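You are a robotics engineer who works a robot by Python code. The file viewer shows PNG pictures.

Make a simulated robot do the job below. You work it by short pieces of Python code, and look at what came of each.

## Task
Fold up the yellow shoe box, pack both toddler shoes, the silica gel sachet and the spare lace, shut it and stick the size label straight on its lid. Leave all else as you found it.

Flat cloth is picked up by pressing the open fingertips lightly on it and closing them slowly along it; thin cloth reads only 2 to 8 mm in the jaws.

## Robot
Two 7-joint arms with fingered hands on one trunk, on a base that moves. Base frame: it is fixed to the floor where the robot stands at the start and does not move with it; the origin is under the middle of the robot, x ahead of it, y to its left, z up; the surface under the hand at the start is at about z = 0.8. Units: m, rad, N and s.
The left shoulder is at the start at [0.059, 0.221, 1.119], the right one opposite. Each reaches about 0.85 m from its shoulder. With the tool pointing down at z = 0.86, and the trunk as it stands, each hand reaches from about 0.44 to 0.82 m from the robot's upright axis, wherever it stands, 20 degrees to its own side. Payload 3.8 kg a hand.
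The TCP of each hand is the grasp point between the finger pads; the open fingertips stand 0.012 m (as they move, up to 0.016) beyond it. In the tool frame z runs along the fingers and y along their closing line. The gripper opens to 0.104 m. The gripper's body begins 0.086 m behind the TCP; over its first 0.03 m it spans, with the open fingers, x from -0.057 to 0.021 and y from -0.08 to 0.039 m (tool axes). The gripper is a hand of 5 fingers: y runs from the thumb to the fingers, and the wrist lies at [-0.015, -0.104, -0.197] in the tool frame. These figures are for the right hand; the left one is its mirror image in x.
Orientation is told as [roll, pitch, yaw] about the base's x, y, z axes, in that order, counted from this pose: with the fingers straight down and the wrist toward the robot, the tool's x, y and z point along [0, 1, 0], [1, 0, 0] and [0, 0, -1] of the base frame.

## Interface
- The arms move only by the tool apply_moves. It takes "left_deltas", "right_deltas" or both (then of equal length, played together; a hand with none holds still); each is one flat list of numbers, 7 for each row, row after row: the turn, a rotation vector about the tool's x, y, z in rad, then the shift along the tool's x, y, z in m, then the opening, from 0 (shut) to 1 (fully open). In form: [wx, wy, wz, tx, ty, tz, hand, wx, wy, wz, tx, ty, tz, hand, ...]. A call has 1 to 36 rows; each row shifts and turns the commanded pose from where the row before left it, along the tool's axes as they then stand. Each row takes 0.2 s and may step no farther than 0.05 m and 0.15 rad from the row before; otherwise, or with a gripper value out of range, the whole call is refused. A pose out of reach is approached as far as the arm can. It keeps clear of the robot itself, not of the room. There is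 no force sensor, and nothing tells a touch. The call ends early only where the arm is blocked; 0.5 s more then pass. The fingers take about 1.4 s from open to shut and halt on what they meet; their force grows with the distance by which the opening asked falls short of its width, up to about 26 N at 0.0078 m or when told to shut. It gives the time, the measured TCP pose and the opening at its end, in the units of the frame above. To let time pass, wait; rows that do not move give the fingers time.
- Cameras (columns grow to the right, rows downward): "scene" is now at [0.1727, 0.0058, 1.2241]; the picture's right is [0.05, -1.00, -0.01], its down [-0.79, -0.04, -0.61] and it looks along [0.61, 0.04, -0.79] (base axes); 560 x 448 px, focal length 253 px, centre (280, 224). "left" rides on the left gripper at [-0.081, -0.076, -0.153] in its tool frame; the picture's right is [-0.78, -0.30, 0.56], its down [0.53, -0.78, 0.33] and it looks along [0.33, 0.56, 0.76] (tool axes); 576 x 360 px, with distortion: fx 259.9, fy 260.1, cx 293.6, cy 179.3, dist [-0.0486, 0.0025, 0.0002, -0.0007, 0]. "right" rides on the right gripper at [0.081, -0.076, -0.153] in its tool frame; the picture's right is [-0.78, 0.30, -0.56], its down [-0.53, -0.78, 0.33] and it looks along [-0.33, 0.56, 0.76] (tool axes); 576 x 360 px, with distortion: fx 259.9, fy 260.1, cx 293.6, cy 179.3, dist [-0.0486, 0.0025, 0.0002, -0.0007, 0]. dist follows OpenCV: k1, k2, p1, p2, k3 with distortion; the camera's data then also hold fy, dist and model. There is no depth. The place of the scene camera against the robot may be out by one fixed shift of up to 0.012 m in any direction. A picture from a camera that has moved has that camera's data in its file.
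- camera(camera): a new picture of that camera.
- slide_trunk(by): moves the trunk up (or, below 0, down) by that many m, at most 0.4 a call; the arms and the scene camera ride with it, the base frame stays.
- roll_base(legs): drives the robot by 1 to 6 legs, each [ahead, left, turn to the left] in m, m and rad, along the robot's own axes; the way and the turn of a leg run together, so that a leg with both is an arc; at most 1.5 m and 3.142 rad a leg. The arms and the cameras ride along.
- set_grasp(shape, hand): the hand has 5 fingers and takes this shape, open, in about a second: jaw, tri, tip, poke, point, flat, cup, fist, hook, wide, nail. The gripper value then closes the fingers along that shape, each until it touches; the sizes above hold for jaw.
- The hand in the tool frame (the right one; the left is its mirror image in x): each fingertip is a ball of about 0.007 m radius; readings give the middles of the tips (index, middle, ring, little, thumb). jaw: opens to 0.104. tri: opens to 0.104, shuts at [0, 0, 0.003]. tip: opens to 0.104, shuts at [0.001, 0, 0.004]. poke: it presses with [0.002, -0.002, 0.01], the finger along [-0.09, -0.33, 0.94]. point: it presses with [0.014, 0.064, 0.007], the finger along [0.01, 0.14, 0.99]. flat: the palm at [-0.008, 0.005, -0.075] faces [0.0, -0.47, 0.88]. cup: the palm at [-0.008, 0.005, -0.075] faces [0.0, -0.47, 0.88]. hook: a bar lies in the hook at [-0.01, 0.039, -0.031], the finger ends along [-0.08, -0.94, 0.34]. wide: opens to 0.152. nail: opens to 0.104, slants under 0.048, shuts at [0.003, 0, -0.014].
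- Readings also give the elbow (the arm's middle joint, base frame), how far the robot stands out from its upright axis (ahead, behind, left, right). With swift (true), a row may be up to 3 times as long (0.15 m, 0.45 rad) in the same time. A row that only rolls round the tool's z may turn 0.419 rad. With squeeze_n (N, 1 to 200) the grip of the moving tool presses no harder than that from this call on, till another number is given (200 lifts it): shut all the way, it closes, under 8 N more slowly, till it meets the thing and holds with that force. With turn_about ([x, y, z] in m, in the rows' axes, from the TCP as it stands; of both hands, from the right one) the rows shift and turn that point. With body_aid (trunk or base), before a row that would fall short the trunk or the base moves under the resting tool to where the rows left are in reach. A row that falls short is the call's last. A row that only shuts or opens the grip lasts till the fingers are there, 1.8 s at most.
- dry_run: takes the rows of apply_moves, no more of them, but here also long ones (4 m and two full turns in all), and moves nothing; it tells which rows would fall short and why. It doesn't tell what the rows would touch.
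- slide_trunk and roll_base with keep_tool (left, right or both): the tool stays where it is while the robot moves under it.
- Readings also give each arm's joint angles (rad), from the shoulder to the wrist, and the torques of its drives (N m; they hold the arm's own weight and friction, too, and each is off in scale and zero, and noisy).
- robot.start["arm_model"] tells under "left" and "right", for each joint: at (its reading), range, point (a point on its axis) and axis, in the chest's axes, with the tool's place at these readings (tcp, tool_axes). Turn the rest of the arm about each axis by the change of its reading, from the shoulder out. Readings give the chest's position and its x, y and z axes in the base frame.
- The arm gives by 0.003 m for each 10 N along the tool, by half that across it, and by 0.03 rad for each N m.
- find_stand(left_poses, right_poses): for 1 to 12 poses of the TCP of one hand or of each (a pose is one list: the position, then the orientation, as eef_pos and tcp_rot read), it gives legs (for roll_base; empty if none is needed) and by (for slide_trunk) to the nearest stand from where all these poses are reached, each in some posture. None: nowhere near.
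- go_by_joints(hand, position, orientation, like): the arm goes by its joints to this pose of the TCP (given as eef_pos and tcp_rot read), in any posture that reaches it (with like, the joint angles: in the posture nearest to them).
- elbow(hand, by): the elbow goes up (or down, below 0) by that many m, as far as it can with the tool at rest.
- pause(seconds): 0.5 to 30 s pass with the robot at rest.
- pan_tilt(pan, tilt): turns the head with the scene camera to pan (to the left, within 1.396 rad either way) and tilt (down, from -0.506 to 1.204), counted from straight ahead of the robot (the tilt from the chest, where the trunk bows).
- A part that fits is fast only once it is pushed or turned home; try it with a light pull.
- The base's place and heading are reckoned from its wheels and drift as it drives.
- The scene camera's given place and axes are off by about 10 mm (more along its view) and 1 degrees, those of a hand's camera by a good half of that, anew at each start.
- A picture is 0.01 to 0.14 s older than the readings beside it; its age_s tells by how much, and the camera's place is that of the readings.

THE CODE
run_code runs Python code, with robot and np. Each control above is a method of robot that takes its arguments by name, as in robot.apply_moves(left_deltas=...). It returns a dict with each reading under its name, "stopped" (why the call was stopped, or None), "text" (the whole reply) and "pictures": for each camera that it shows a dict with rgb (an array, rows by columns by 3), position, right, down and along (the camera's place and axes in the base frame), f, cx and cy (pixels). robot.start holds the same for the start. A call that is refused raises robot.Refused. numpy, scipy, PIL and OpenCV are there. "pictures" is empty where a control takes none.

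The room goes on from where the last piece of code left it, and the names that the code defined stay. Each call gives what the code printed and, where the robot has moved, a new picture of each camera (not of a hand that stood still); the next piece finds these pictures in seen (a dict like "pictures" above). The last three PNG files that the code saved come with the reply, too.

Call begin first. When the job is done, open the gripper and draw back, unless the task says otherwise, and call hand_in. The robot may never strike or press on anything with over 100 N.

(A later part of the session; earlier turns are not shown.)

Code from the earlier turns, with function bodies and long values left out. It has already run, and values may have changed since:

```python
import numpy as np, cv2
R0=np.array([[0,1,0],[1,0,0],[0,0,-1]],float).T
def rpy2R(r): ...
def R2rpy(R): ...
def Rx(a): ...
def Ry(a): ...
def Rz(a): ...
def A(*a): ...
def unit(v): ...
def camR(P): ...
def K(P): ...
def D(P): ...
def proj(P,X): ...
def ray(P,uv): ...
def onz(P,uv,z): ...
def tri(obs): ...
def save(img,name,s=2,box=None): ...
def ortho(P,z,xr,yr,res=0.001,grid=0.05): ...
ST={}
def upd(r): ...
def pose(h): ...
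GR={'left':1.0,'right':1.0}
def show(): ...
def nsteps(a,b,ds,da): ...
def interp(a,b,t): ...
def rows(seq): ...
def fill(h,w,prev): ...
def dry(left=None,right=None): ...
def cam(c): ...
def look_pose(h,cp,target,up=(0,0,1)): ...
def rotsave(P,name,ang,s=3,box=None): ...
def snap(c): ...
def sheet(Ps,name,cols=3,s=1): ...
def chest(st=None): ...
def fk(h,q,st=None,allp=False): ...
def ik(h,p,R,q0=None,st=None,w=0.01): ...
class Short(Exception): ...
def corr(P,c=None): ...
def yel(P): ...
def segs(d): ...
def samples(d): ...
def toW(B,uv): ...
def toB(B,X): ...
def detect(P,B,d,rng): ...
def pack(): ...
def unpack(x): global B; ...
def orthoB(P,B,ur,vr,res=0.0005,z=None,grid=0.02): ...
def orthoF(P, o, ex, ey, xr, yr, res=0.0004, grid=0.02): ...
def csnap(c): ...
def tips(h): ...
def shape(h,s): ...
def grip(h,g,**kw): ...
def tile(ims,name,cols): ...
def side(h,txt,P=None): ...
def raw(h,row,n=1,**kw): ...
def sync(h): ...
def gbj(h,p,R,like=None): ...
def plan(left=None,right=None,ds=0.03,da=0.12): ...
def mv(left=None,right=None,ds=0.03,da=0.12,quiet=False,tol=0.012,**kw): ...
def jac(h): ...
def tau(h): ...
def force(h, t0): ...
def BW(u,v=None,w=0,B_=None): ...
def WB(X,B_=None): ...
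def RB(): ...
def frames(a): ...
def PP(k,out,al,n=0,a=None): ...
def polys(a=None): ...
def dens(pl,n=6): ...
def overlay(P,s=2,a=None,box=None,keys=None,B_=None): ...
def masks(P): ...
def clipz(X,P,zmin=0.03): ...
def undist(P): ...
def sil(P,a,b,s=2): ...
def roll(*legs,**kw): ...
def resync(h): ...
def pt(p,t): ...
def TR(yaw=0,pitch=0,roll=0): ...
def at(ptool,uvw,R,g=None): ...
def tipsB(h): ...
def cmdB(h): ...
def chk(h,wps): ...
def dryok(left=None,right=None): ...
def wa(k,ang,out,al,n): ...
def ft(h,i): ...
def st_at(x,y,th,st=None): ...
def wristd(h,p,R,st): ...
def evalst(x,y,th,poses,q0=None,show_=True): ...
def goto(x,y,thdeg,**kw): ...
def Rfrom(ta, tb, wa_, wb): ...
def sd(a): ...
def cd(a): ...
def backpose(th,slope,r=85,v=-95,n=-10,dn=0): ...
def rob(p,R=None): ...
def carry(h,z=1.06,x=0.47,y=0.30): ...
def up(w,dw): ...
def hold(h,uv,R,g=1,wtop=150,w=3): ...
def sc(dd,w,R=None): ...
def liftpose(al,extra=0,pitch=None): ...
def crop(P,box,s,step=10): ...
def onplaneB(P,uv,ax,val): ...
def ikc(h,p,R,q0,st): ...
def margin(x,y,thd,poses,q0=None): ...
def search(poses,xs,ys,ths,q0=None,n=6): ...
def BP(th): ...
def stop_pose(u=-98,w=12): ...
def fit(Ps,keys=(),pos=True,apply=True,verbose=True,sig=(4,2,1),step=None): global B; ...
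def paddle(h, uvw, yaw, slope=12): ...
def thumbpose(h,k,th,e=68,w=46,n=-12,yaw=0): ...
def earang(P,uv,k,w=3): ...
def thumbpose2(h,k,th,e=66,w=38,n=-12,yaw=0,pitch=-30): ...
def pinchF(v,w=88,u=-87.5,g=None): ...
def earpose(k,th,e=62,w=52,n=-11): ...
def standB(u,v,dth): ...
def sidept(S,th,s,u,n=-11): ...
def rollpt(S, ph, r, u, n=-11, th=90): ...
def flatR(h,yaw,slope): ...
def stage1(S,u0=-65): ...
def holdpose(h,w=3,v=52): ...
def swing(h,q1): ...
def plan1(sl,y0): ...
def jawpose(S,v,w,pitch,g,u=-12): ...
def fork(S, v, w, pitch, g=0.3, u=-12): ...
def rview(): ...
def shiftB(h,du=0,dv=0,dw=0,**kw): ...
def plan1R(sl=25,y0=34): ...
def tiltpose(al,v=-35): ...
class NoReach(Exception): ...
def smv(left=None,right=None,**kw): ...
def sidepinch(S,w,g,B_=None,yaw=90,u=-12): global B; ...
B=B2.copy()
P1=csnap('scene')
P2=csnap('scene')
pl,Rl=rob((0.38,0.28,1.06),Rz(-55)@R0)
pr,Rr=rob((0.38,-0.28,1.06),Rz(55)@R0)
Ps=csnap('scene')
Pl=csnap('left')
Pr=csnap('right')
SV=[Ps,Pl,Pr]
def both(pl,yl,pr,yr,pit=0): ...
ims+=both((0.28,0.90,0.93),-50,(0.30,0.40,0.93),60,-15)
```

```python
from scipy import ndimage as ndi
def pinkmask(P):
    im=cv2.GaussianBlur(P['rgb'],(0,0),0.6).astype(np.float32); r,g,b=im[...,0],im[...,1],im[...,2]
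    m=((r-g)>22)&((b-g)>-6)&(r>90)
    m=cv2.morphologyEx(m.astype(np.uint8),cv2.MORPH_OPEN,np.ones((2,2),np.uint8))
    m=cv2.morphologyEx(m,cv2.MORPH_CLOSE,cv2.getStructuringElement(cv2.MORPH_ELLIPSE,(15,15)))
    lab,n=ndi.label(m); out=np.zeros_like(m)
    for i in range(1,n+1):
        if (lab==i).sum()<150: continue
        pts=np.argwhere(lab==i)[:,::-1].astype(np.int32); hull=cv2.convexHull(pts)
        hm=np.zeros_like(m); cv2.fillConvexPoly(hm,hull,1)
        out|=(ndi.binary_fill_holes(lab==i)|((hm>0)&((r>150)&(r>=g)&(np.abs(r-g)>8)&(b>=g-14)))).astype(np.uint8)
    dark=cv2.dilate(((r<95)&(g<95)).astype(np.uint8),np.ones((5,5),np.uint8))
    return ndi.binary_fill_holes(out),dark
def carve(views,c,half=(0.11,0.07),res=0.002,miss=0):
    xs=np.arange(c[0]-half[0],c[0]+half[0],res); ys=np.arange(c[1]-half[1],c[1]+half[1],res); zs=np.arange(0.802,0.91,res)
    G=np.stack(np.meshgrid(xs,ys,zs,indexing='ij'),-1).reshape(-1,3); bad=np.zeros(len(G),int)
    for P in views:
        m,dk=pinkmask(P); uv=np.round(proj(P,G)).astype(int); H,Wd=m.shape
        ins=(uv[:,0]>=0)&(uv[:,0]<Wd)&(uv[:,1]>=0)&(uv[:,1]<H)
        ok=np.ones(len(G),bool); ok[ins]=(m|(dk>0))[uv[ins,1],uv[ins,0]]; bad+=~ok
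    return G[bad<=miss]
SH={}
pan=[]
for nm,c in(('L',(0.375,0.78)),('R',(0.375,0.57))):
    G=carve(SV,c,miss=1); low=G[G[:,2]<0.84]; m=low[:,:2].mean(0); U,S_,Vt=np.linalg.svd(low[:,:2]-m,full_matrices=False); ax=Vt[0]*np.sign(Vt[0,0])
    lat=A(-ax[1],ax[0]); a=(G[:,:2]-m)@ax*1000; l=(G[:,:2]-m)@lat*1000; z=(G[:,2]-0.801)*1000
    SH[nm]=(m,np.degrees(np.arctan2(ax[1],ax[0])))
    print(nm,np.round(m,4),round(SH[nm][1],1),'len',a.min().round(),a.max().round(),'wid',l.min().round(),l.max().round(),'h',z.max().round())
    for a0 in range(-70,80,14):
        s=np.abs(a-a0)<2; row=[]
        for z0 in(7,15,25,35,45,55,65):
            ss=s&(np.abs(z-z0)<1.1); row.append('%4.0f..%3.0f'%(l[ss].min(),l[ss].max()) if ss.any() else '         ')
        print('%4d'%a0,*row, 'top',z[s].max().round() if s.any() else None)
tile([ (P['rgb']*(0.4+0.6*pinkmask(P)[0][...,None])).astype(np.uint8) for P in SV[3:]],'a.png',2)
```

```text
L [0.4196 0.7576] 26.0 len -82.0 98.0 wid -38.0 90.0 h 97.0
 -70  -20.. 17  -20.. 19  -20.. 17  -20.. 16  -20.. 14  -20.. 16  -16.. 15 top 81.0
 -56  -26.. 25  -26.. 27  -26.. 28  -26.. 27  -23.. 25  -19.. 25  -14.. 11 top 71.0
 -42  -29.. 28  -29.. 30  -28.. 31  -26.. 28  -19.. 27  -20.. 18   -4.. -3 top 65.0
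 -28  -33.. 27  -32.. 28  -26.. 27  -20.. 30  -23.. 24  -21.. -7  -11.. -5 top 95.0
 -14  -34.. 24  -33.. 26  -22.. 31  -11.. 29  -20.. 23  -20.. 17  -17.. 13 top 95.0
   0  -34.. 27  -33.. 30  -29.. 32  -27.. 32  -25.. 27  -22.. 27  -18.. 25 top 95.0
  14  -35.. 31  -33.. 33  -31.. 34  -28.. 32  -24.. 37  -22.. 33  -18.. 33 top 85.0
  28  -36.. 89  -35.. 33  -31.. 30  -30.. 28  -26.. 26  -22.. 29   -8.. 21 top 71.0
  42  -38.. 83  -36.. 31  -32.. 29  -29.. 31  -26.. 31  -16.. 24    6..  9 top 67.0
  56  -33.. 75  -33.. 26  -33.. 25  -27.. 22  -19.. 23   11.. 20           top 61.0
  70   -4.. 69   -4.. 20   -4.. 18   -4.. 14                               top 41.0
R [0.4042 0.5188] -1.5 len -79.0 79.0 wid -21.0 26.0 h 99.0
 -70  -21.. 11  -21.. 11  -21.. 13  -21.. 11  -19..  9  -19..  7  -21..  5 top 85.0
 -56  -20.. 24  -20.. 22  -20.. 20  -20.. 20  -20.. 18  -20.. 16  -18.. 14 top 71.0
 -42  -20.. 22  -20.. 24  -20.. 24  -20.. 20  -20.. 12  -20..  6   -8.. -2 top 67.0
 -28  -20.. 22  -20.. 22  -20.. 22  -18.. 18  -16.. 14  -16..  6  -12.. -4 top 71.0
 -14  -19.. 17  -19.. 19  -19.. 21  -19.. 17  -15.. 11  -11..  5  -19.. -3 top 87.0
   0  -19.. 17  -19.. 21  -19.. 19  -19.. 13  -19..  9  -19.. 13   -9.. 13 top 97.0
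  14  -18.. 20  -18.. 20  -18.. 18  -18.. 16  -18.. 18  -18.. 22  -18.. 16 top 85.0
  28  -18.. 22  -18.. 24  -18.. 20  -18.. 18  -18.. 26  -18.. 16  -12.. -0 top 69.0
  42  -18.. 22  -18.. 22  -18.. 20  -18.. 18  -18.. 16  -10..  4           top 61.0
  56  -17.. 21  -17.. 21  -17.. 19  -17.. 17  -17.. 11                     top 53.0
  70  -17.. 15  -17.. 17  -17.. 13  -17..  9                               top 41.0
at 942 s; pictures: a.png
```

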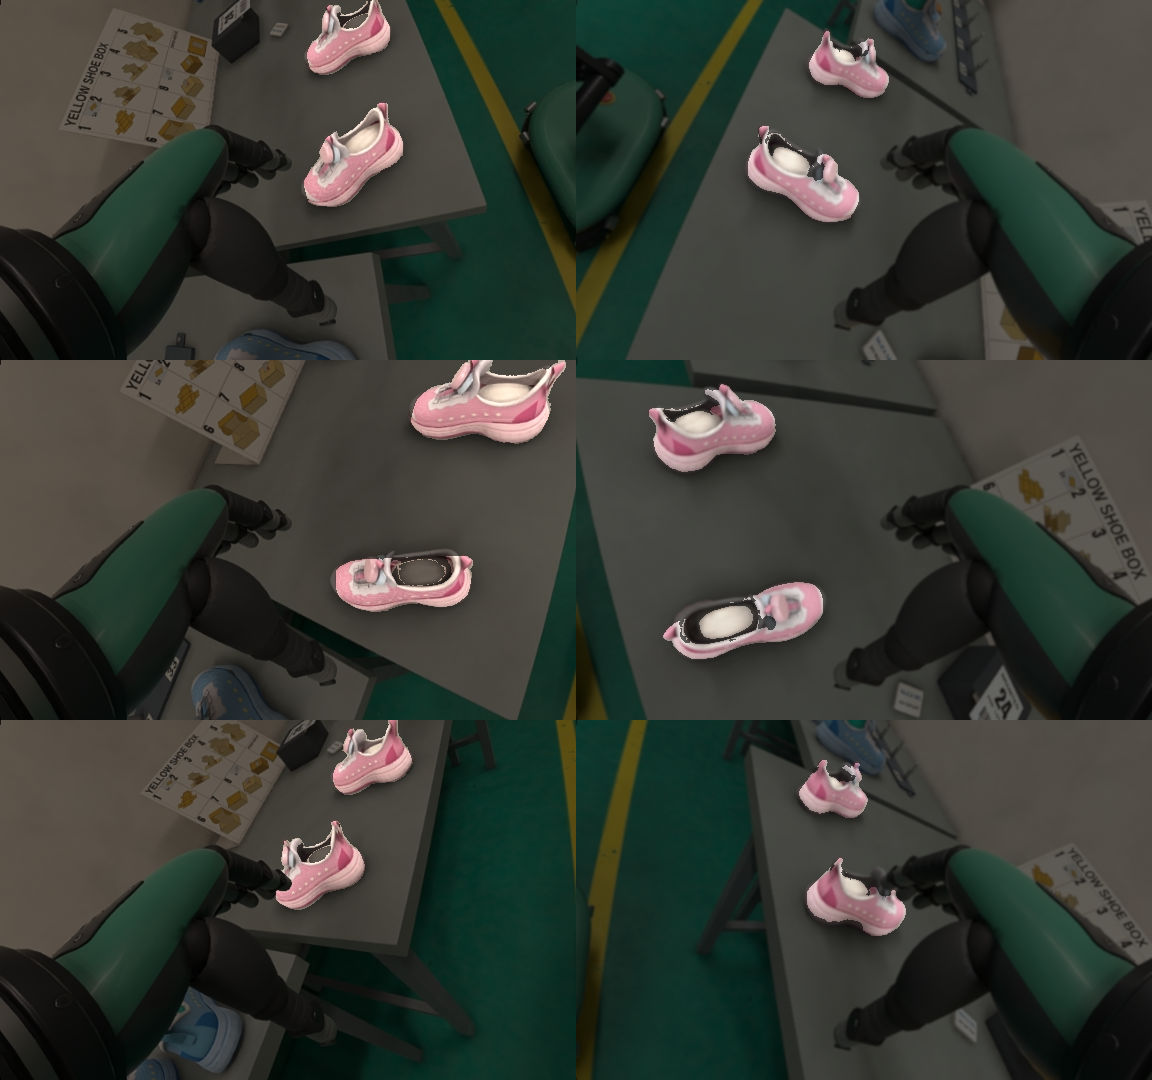

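```python
def shoefit(views,c,half=(0.10,0.065),miss=1,verbose=True):
    G=carve(views,c,half=half,miss=miss); idx=np.round((G-G.min(0))/0.002).astype(int); vol=np.zeros(idx.max(0)+1,bool); vol[tuple(idx.T)]=True
    op=ndi.binary_opening(vol,np.ones((3,3,3))); lab,n=ndi.label(op); k=np.argmax(np.bincount(lab.ravel())[1:])+1; G=G[lab[tuple(idx.T)]==k]
    low=G[(G[:,2]<0.83)&(G[:,2]>0.808)]; m=low[:,:2].mean(0); U,S_,Vt=np.linalg.svd(low[:,:2]-m,full_matrices=False); ax=Vt[0]*np.sign(Vt[0,0])
    lat=A(-ax[1],ax[0]); a=(G[:,:2]-m)@ax*1000; l=(G[:,:2]-m)@lat*1000; z=(G[:,2]-0.801)*1000
    yaw=np.degrees(np.arctan2(ax[1],ax[0]))
    print(np.round(m,4),round(yaw,1),'len',a.min().round(),a.max().round(),'wid',l.min().round(),l.max().round(),'h',z.max().round())
    if verbose:
      for a0 in range(-70,80,14):
        s=np.abs(a-a0)<2; row=[]
        for z0 in(7,15,25,35,45,55,65):
            ss=s&(np.abs(z-z0)<1.1); row.append('%4.0f..%3.0f'%(l[ss].min(),l[ss].max()) if ss.any() else '         ')
        print('%4d'%a0,*row, 'top',z[s].max().round() if s.any() else None)
    return m,yaw
SH['L']=shoefit(SV,(0.42,0.757)); SH['R']=shoefit(SV,(0.405,0.512))
def shv(P,nm,z):
    m,yaw=SH[nm]; Rr=Rz(yaw); return orthoF(P,A(m[0],m[1],z),Rr[:,0],-Rr[:,1],(-0.11,0.11),(-0.06,0.06),res=0.0004)
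tile([shv(SV[5],'L',0.82),shv(SV[6],'R',0.82),shv(SV[0],'L',0.81),shv(SV[0],'R',0.81)],'a.png',2)
def shs(P,nm,l):
    m,yaw=SH[nm]; Rr=Rz(yaw); return orthoF(P,A(m[0],m[1],0.801)+Rr[:,1]*l,Rr[:,0],A(0,0,-1),(-0.11,0.11),(-0.12,0.02),res=0.0004)
tile([shs(SV[7],'L',0.0),shs(SV[8],'R',0.0),shs(SV[7],'L',0.025),shs(SV[8],'R',-0.025)],'b.png',2)
```

```text
[0.4236 0.7577] 24.3 len -84.0 85.0 wid -35.0 36.0 h 95.0
 -70  -23.. 21  -26.. 21  -26.. 19  -23.. 18  -21.. 18  -21.. 22  -16.. 13 top 77.0
 -56  -30.. 27  -30.. 27  -27.. 29  -25.. 26  -23.. 26  -18.. 21  -11..-11 top 65.0
 -42  -29.. 29  -29.. 29  -28.. 30  -15.. 31    0.. 30                     top 51.0
 -28  -31.. 28  -30.. 27  -24.. 28   -7.. 28    6.. 22                     top 51.0
 -14  -31.. 26  -29.. 28  -23.. 33  -20.. 31  -20.. 26  -18.. 21  -14.. 13 top 95.0
   0  -33.. 30  -31.. 32  -27.. 35  -24.. 35  -22.. 30  -19.. 31  -15.. 22 top 91.0
  14  -32.. 34  -32.. 34  -29.. 33  -25.. 32  -23.. 24  -20.. 29  -17.. 20 top 79.0
  28  -35.. 35  -33.. 35  -30.. 32  -26.. 30  -23.. 35  -19.. 30    0..  7 top 65.0
  42  -34.. 32  -32.. 32  -30.. 32  -27.. 28  -19.. 21   -9.. 15           top 61.0
  56  -30.. 28  -32.. 28  -27.. 26  -23.. 24  -14.. 13                     top 49.0
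  70  -25.. 20  -25.. 20  -24.. 17  -11..  9                               top 37.0
[0.4094 0.5098] -5.1 len -83.0 83.0 wid -34.0 34.0 h 97.0
 -70  -21.. 23  -23.. 23  -21.. 21  -21.. 19  -19.. 19  -19.. 17  -13.. 13 top 71.0
 -56  -26.. 28  -26.. 30  -26.. 28  -24.. 22  -20.. 26  -14.. 14           top 63.0
 -42  -33.. 30  -29.. 30  -27.. 29  -23.. 24  -19.. 20  -11.. 12           top 63.0
 -28  -32.. 27  -30.. 27  -25.. 27  -23.. 25  -21.. 21   -9.. 13   -8..  7 top 75.0
 -14  -30.. 22  -28.. 26  -26.. 28  -22.. 22  -18.. 16  -16..-12           top 97.0
   0  -33.. 25  -31.. 25  -29.. 25  -27..  9  -27.. 19  -27.. 23  -27.. 23 top 89.0
  14  -32.. 29  -30.. 33  -32.. 29  -30.. 29  -30.. 33  -30.. 31  -28.. 22 top 77.0
  28  -33.. 32  -33.. 32  -31.. 30  -31.. 20  -31.. 22  -10.. 18           top 59.0
  42  -31.. 33  -31.. 31  -29.. 31  -29.. 29  -15.. 21    5.. 17           top 57.0
  56  -28.. 30  -28.. 32  -28.. 28  -22.. 26   -6.. 18                     top 47.0
  70  -19.. 21  -19.. 23  -17.. 19   -5.. -3                               top 35.0
at 942 s; pictures: a.png, b.png
```

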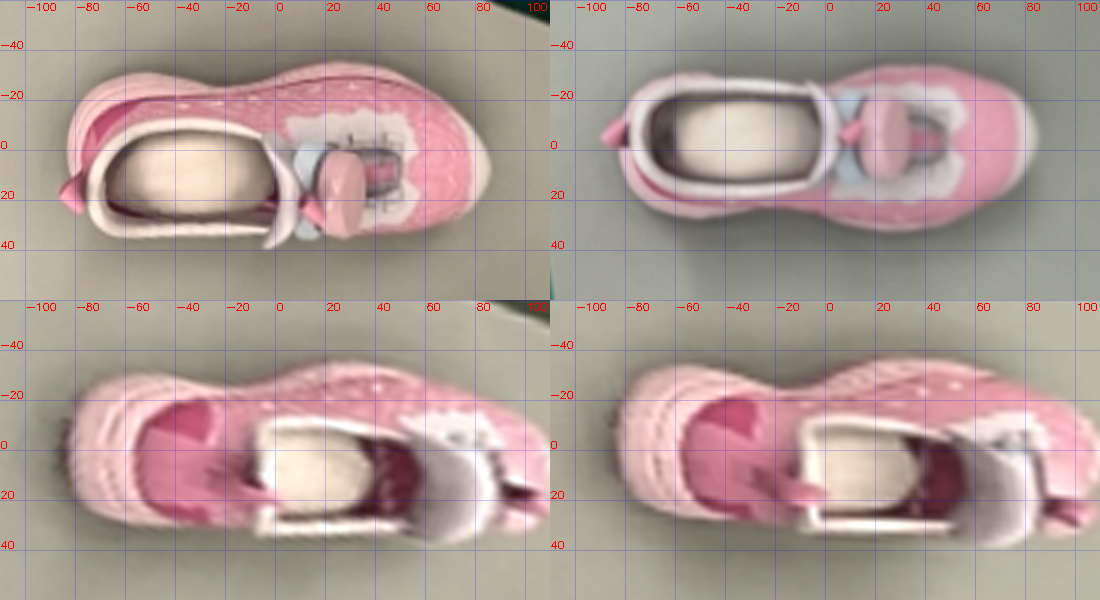

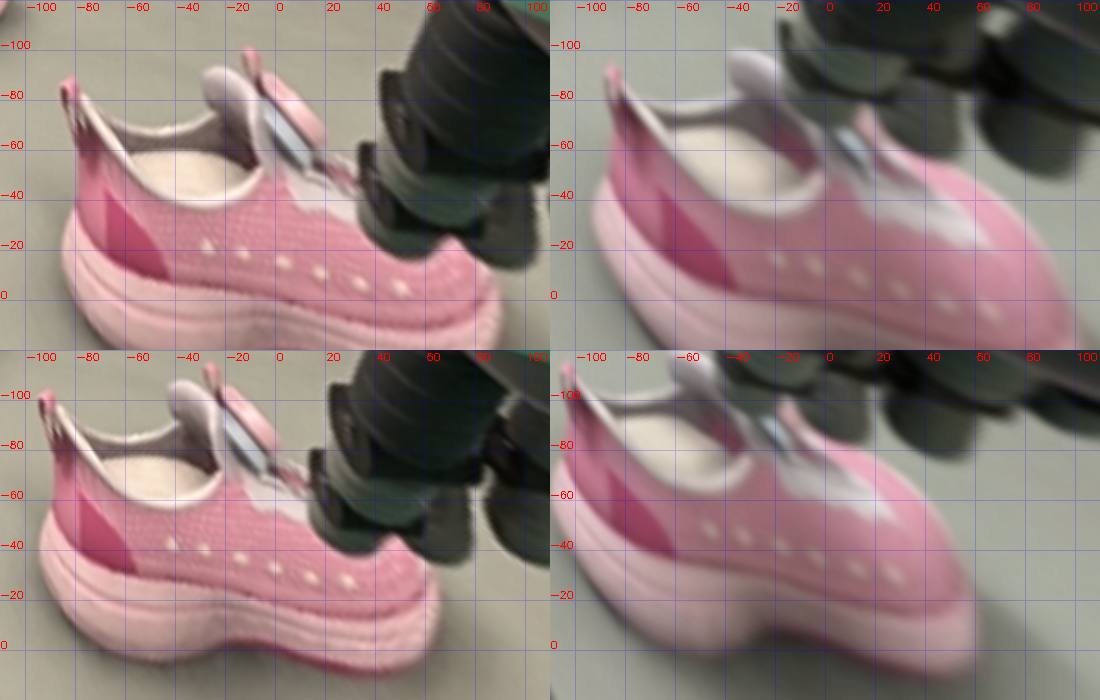

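```python
pl,Rl=rob((0.50,0.17,1.0),Rz(-90)@R0); pr,Rr=rob((0.50,-0.17,1.0),Rz(90)@R0)
shape('left','tri')
smv(left=[(pl,Rl,0.46)],right=[(pr,Rr,0.46)]); pt(0,0.45)
P=csnap('scene')
def handprof(P,h,x=0.006):
    p,R=pose(h); return orthoF(P,p+R[:,0]*(x if h=='right' else -x),R[:,1],R[:,2],(-0.12,0.10),(-0.18,0.03),res=0.0004,grid=0.02)
tile([handprof(P,'left'),handprof(P,'right')],'a.png',2)
print(np.round(np.array(ST['left_fingertips'])*1000),np.round(np.array(ST['right_fingertips'])*1000))
```

```text
left at [0.3294 0.8453 1.0007] err mm [ 2.6 -1.1  0.7] deg [-0.2 -0.1  0. ] gap 0.0474
right at [0.3561 0.5091 1.0002] err mm [1.5 1.6 0.2] deg [-0.   0.3 -0.2] gap 0.0476
[[ -9.  31.   4.]
 [  9.  32.   4.]
 [ 25.  -7. -55.]
 [ 36.  -8. -61.]
 [ -0. -32.   2.]] [[  6.  30.   4.]
 [-11.  31.   5.]
 [-27.  32.   1.]
 [-41.  34. -13.]
 [  0. -32.   3.]]
at 949 s; pictures: scene, right, left, a.png
```

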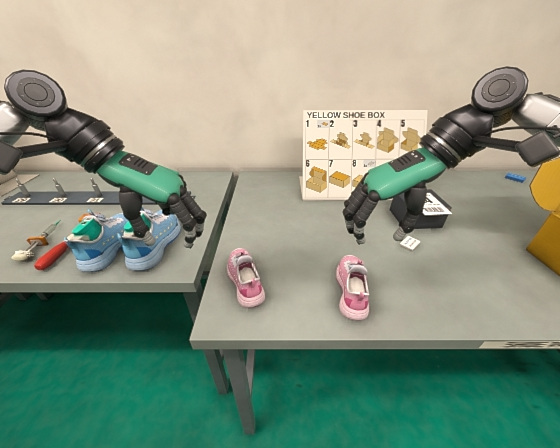

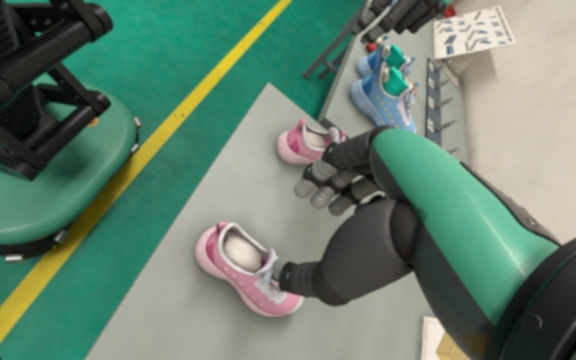

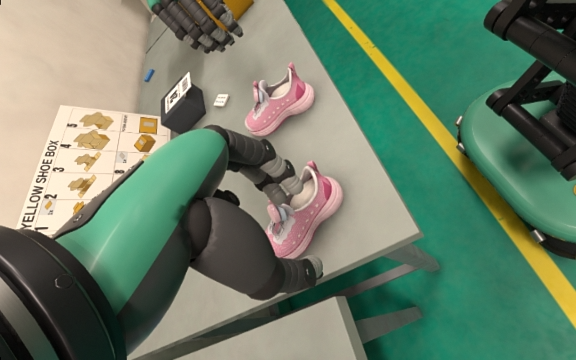

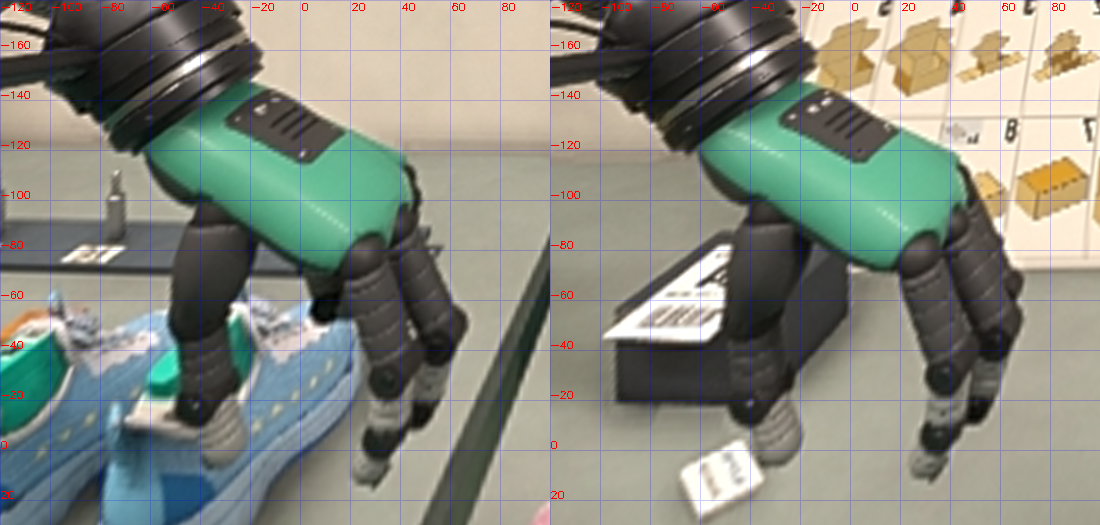

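```python
shape('left','jaw'); pt(0,0.8)
GA=-0.024; GZ=0.031
def shoegrasp(nm,dz=0,g=0.85):
    m,yaw=SH[nm]; s=1 if nm=='L' else -1
    p=A(m[0],m[1],0.801+GZ+dz)+Rz(yaw)[:,0]*GA
    return (p,Rz(yaw-s*90)@Ry(s*5)@R0,g)
chk('left',[shoegrasp('L',0.12),shoegrasp('L')]); chk('right',[shoegrasp('R',0.12),shoegrasp('R')])
smv(left=[shoegrasp('L',0.13),shoegrasp('L',0.05)],right=[shoegrasp('R',0.13),shoegrasp('R',0.05)],ds=0.02)
save(csnap('scene'),'a.png',3,box=(120,60,460,260))
```

```text
left ik worst 0.0 q end [ 1.35  0.59 -1.23  1.44  1.49 -1.13 -0.5 ]
right ik worst 0.0 q end [ 1.4   0.97 -1.39  1.56  2.   -1.01 -1.03]
left at [0.4015 0.7484 0.8791] err mm [-0.2  0.5 -2.9] deg [ 0.2 -0.  -0.4] gap 0.0876
right at [0.3881 0.5129 0.8816] err mm [ 2.6  0.9 -0.4] deg [ 0.   0.3 -0.1] gap 0.0894
at 955 s; pictures: scene, right, left, a.png
```

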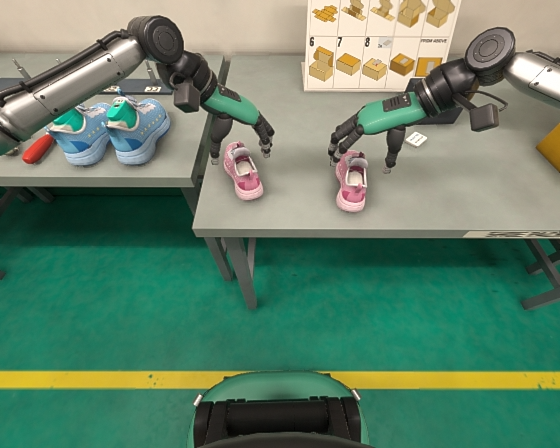

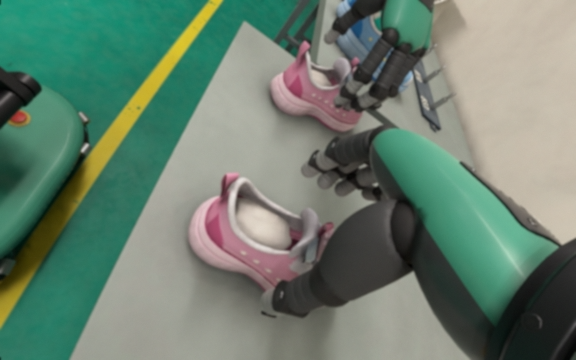

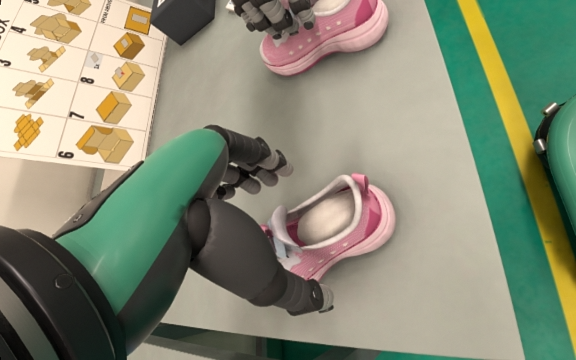

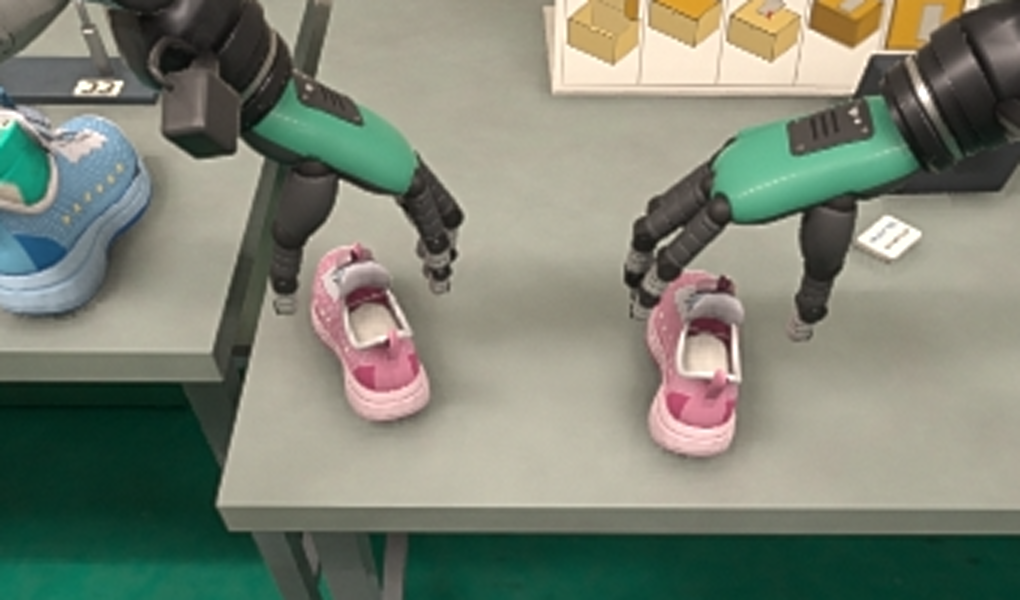

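```python
t0l,t0r=tau('left'),tau('right')
smv(left=[shoegrasp('L')],right=[shoegrasp('R')],ds=0.01)
print(np.round(force('left',t0l),1),np.round(force('right',t0r),1))
upd(robot.apply_moves(left_deltas=[0]*7,right_deltas=[0]*7,squeeze_n=14)); GR['left']=GR['right']=0
print(ST['left_finger_gap'],ST['right_finger_gap'])
print(np.round(np.array(ST['left_fingertips'])*1000),np.round(np.array(ST['right_fingertips'])*1000))
t0l,t0r=tau('left'),tau('right')
smv(left=[shoegrasp('L',0.03,0)],right=[shoegrasp('R',0.03,0)],ds=0.006)
print(np.round(force('left',t0l),1),np.round(force('right',t0r),1))
save(csnap('scene'),'a.png',3,box=(120,60,460,260))
```

```text
left at [0.4016 0.7473 0.8319] err mm [-0.1 -0.6 -0.1] deg [0.2 0.1 0.2] gap 0.0876
right at [0.3845 0.5125 0.8323] err mm [-1.   0.5  0.3] deg [ 0.   0.3 -0.1] gap 0.0894
[-0.7  1.3  0.1] [-1.1 -0.5  0.6]
0.0438 0.0414
[[ -6.  27.   4.]
 [ 11.  26.   4.]
 [ 27.  32.  -0.]
 [ 42.  43. -12.]
 [  0. -32.   3.]] [[  7.  26.   3.]
 [-11.  24.   4.]
 [-28.  28.  -0.]
 [-43.  25. -12.]
 [  1. -32.   3.]]
left at [0.401  0.7482 0.862 ] err mm [-0.7  0.3 -0. ] deg [0.2 0.1 0.2] gap 0.0399
right at [0.385  0.5117 0.862 ] err mm [-0.5 -0.3 -0. ] deg [-0.   0.3 -0. ] gap 0.0387
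[ 2.2 -0.7  1.4] [ 2.   1.6 -0.1]
at 961 s; pictures: scene, right, left, a.png
```

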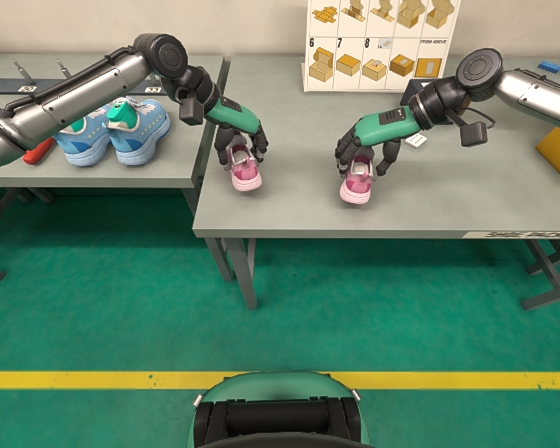

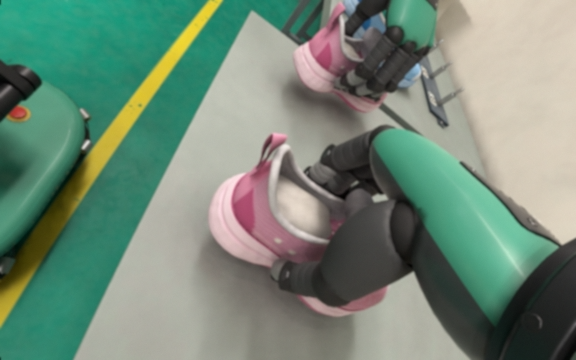

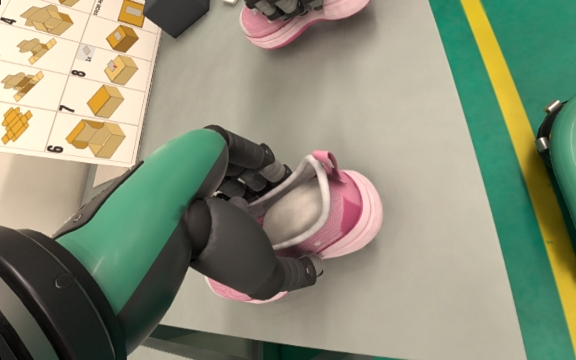

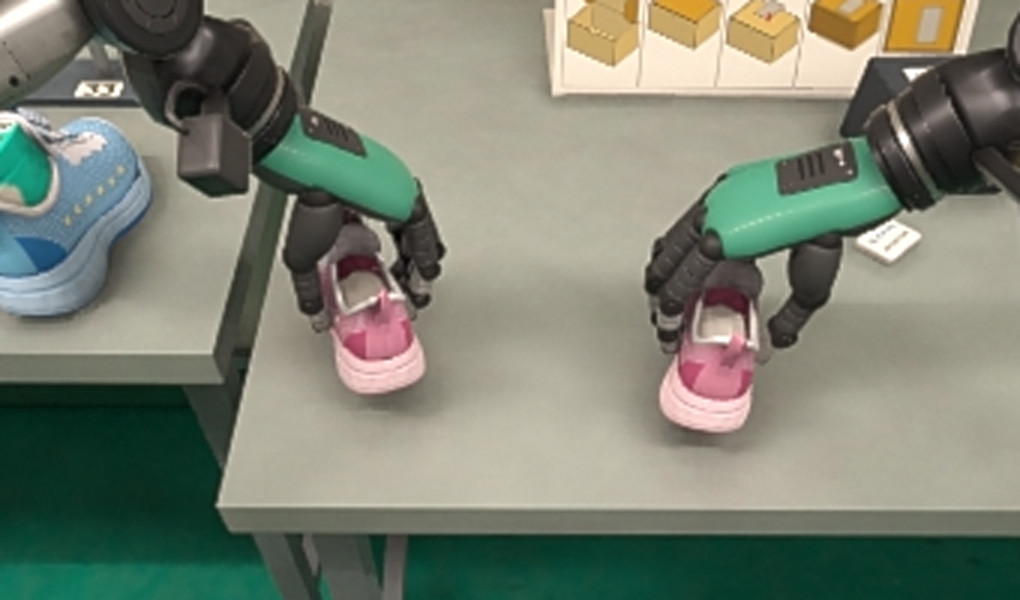

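```python
Pa,Pb=csnap('left'),csnap('right')
upd(robot.pause(seconds=4)); print(ST['left_finger_gap'],ST['right_finger_gap'])
print(np.round(np.array(ST['left_fingertips'])*1000),np.round(np.array(ST['right_fingertips'])*1000))
smv(left=[shoegrasp('L',0.10,0)],right=[shoegrasp('R',0.10,0)],ds=0.012)
upd(robot.pause(seconds=2)); print(ST['left_finger_gap'],ST['right_finger_gap'])
Pc,Pd=csnap('left'),csnap('right')
tile([crop(P,(180,110,420,330),2,20) for P in(Pa,Pb,Pc,Pd)],'a.png',2)
```

```text
0.0399 0.0384
[[ -6.  27.   4.]
 [ 11.  25.   4.]
 [ 27.  28.   1.]
 [ 42.  40. -12.]
 [  0. -31.   3.]] [[  6.  26.   4.]
 [-12.  23.   4.]
 [-28.  26.   0.]
 [-42.  23. -12.]
 [  1. -32.   3.]]
left at [0.4017 0.7473 0.9318] err mm [-0.  -0.6 -0.2] deg [0.2 0.1 0.2] gap 0.04
right at [0.3842 0.5132 0.9329] err mm [-1.3  1.2  0.9] deg [ 0.   0.3 -0.1] gap 0.0385
0.04 0.0369
at 968 s; pictures: scene, right, left, a.png
```

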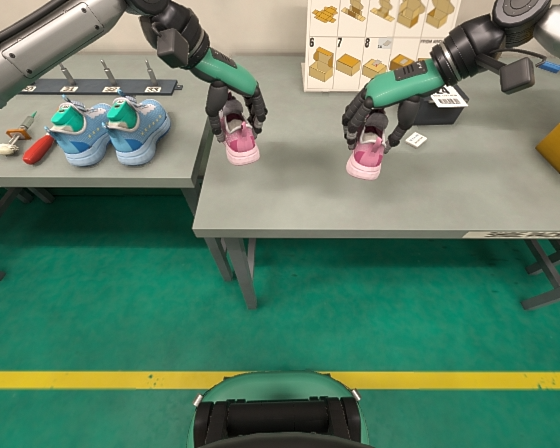

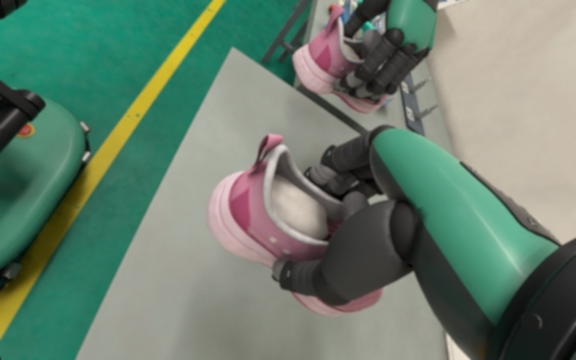

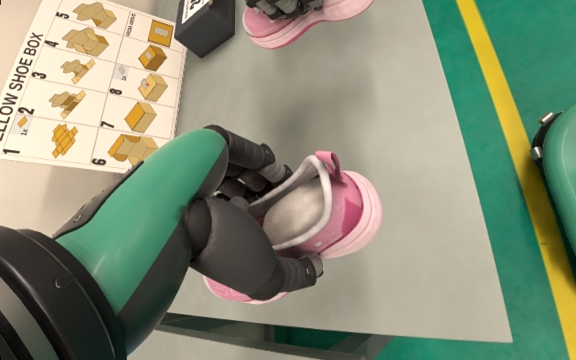

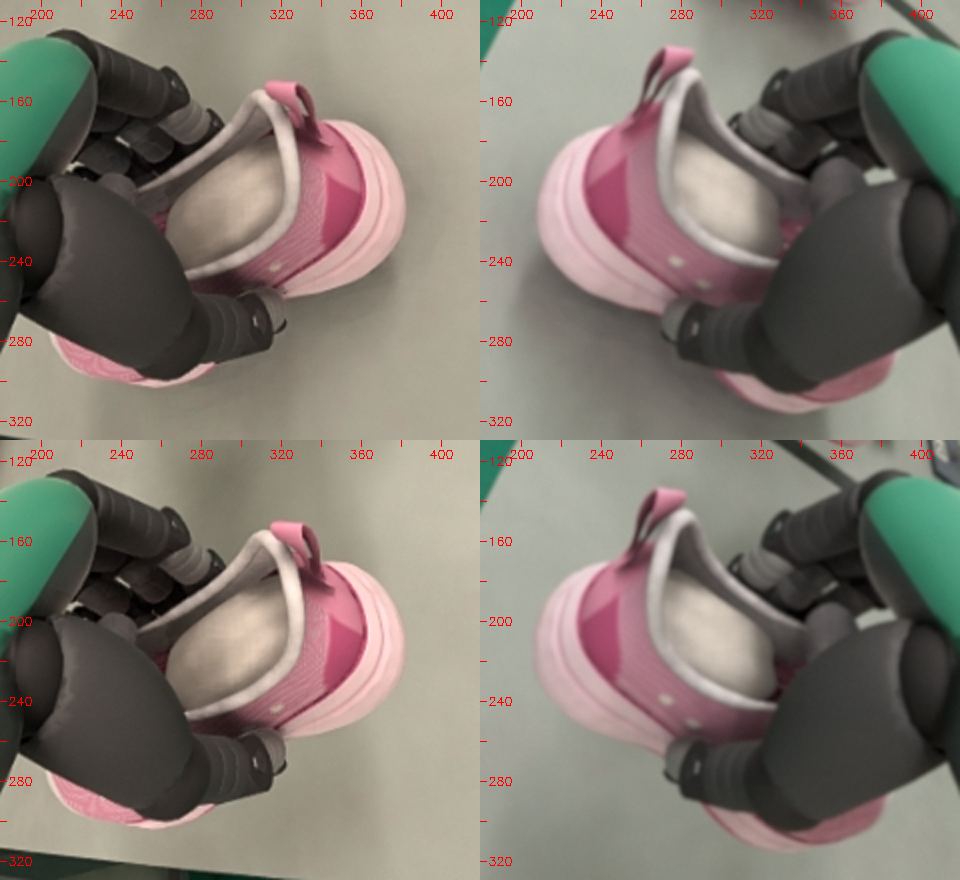

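```python
smv(left=[shoegrasp('L',0.015,0)],right=[shoegrasp('R',0.015,0)],ds=0.015,quiet=True)
smv(left=[shoegrasp('L',0.001,0)],right=[shoegrasp('R',0.002,0)],ds=0.005)
upd(robot.apply_moves(left_deltas=[0]*6+[0.8],right_deltas=[0]*6+[0.8])); GR['left']=GR['right']=0.8
def shoegrasp(nm,dz=0,g=0.8,pit=0):
    m,yaw=SH[nm]; s=1 if nm=='L' else -1
    p=A(m[0],m[1],0.801+GZ+dz)+Rz(yaw)[:,0]*GA
    return (p,Rz(yaw-s*90)@Ry(pit)@R0,g)
GZ=0.020; GA=-0.022
t0l,t0r=tau('left'),tau('right')
smv(left=[shoegrasp('L')],right=[shoegrasp('R')],ds=0.004,da=0.03)
print(np.round(force('left',t0l),1),np.round(force('right',t0r),1))
Pa,Pb=csnap('left'),csnap('right')
tile([crop(P,(180,110,420,330),2,20) for P in(Pa,Pb)],'a.png',2)
save(csnap('scene'),'b.png',3,box=(120,60,460,260))
```

```text
left at [0.4012 0.7479 0.8333] err mm [-0.5  0.   0.3] deg [0.1 0.1 0.1] gap 0.04
right at [0.3853 0.5123 0.836 ] err mm [-0.2  0.3  2. ] deg [-0.1 -0.2 -0.1] gap 0.0377
left at [0.4029 0.7492 0.8226] err mm [-0.7  0.5  1.6] deg [0.2 0.1 0.1] gap 0.0847
right at [0.387  0.5103 0.8214] err mm [-0.5 -1.5  0.4] deg [-0.   0.3 -0. ] gap 0.0846
[-0.5  0.5 -0.4] [ 1.6  1.  -0.8]
at 974 s; pictures: scene, right, left, a.png, b.png
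```

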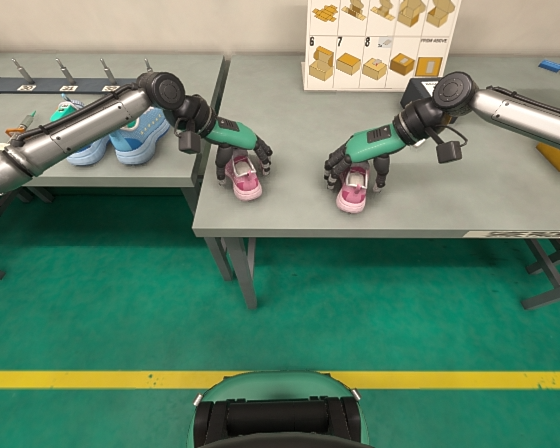

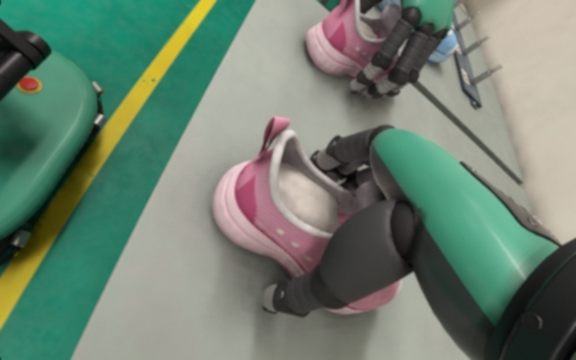

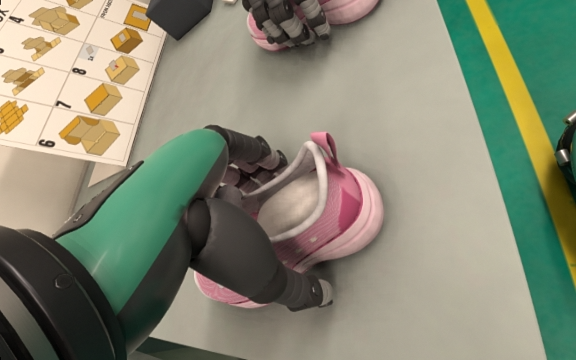

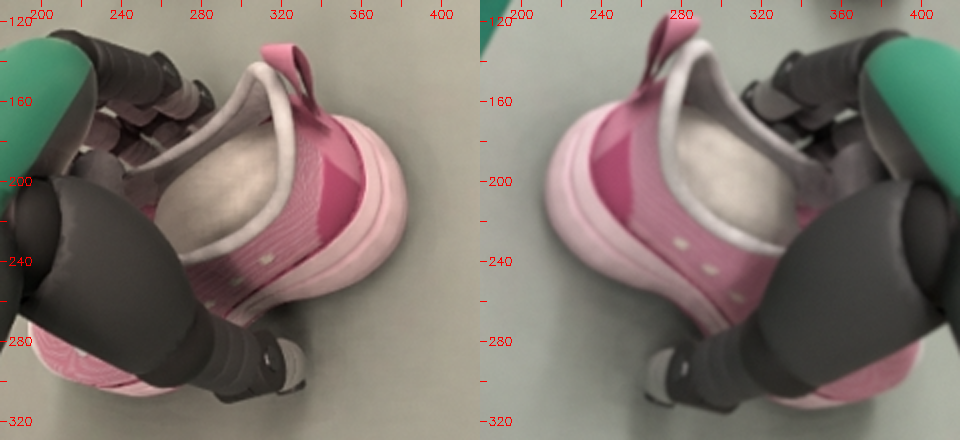

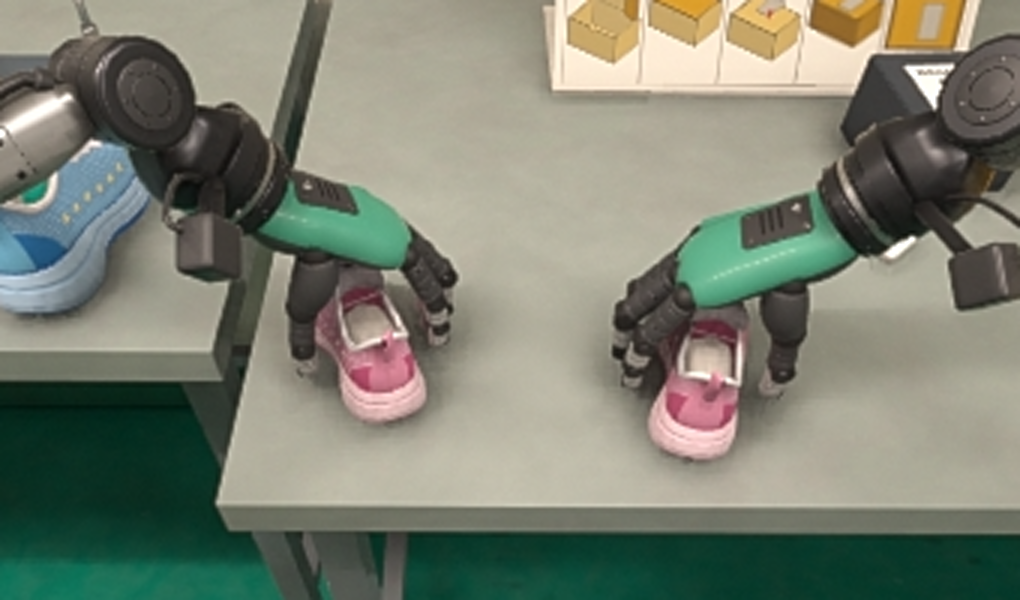

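```python
upd(robot.apply_moves(left_deltas=[0]*7,right_deltas=[0]*7,squeeze_n=14)); GR['left']=GR['right']=0
print(ST['left_finger_gap'],ST['right_finger_gap'])
smv(left=[shoegrasp('L',0.03,0)],right=[shoegrasp('R',0.03,0)],ds=0.006)
Pa,Pb=csnap('left'),csnap('right')
for i in range(3):
    upd(robot.pause(seconds=3)); print(ST['left_finger_gap'],ST['right_finger_gap'])
print(np.round(np.array(ST['left_fingertips'])*1000),np.round(np.array(ST['right_fingertips'])*1000))
Pc,Pd=csnap('left'),csnap('right')
tile([crop(P,(180,110,420,330),2,20) for P in(Pa,Pb,Pc,Pd)],'a.png',2)
save(csnap('scene'),'b.png',3,box=(120,60,460,260))
```

```text
0.0408 0.0406
left at [0.4037 0.7499 0.8527] err mm [0.1 1.2 1.7] deg [0.2 0.2 0.1] gap 0.0389
right at [0.3866 0.5112 0.8504] err mm [-0.9 -0.6 -0.6] deg [-0.   0.3 -0. ] gap 0.0399
0.0395 0.0397
0.0392 0.0397
0.0394 0.0394
[[ -5.  26.   4.]
 [ 10.  22.   5.]
 [ 28.  28.  -1.]
 [ 42.  33. -13.]
 [  0. -35.   3.]] [[  6.  29.   4.]
 [-11.  23.   4.]
 [-26.  26.   0.]
 [-42.  24. -12.]
 [ -0. -32.   3.]]
at 987 s; pictures: scene, right, left, a.png, b.png
```

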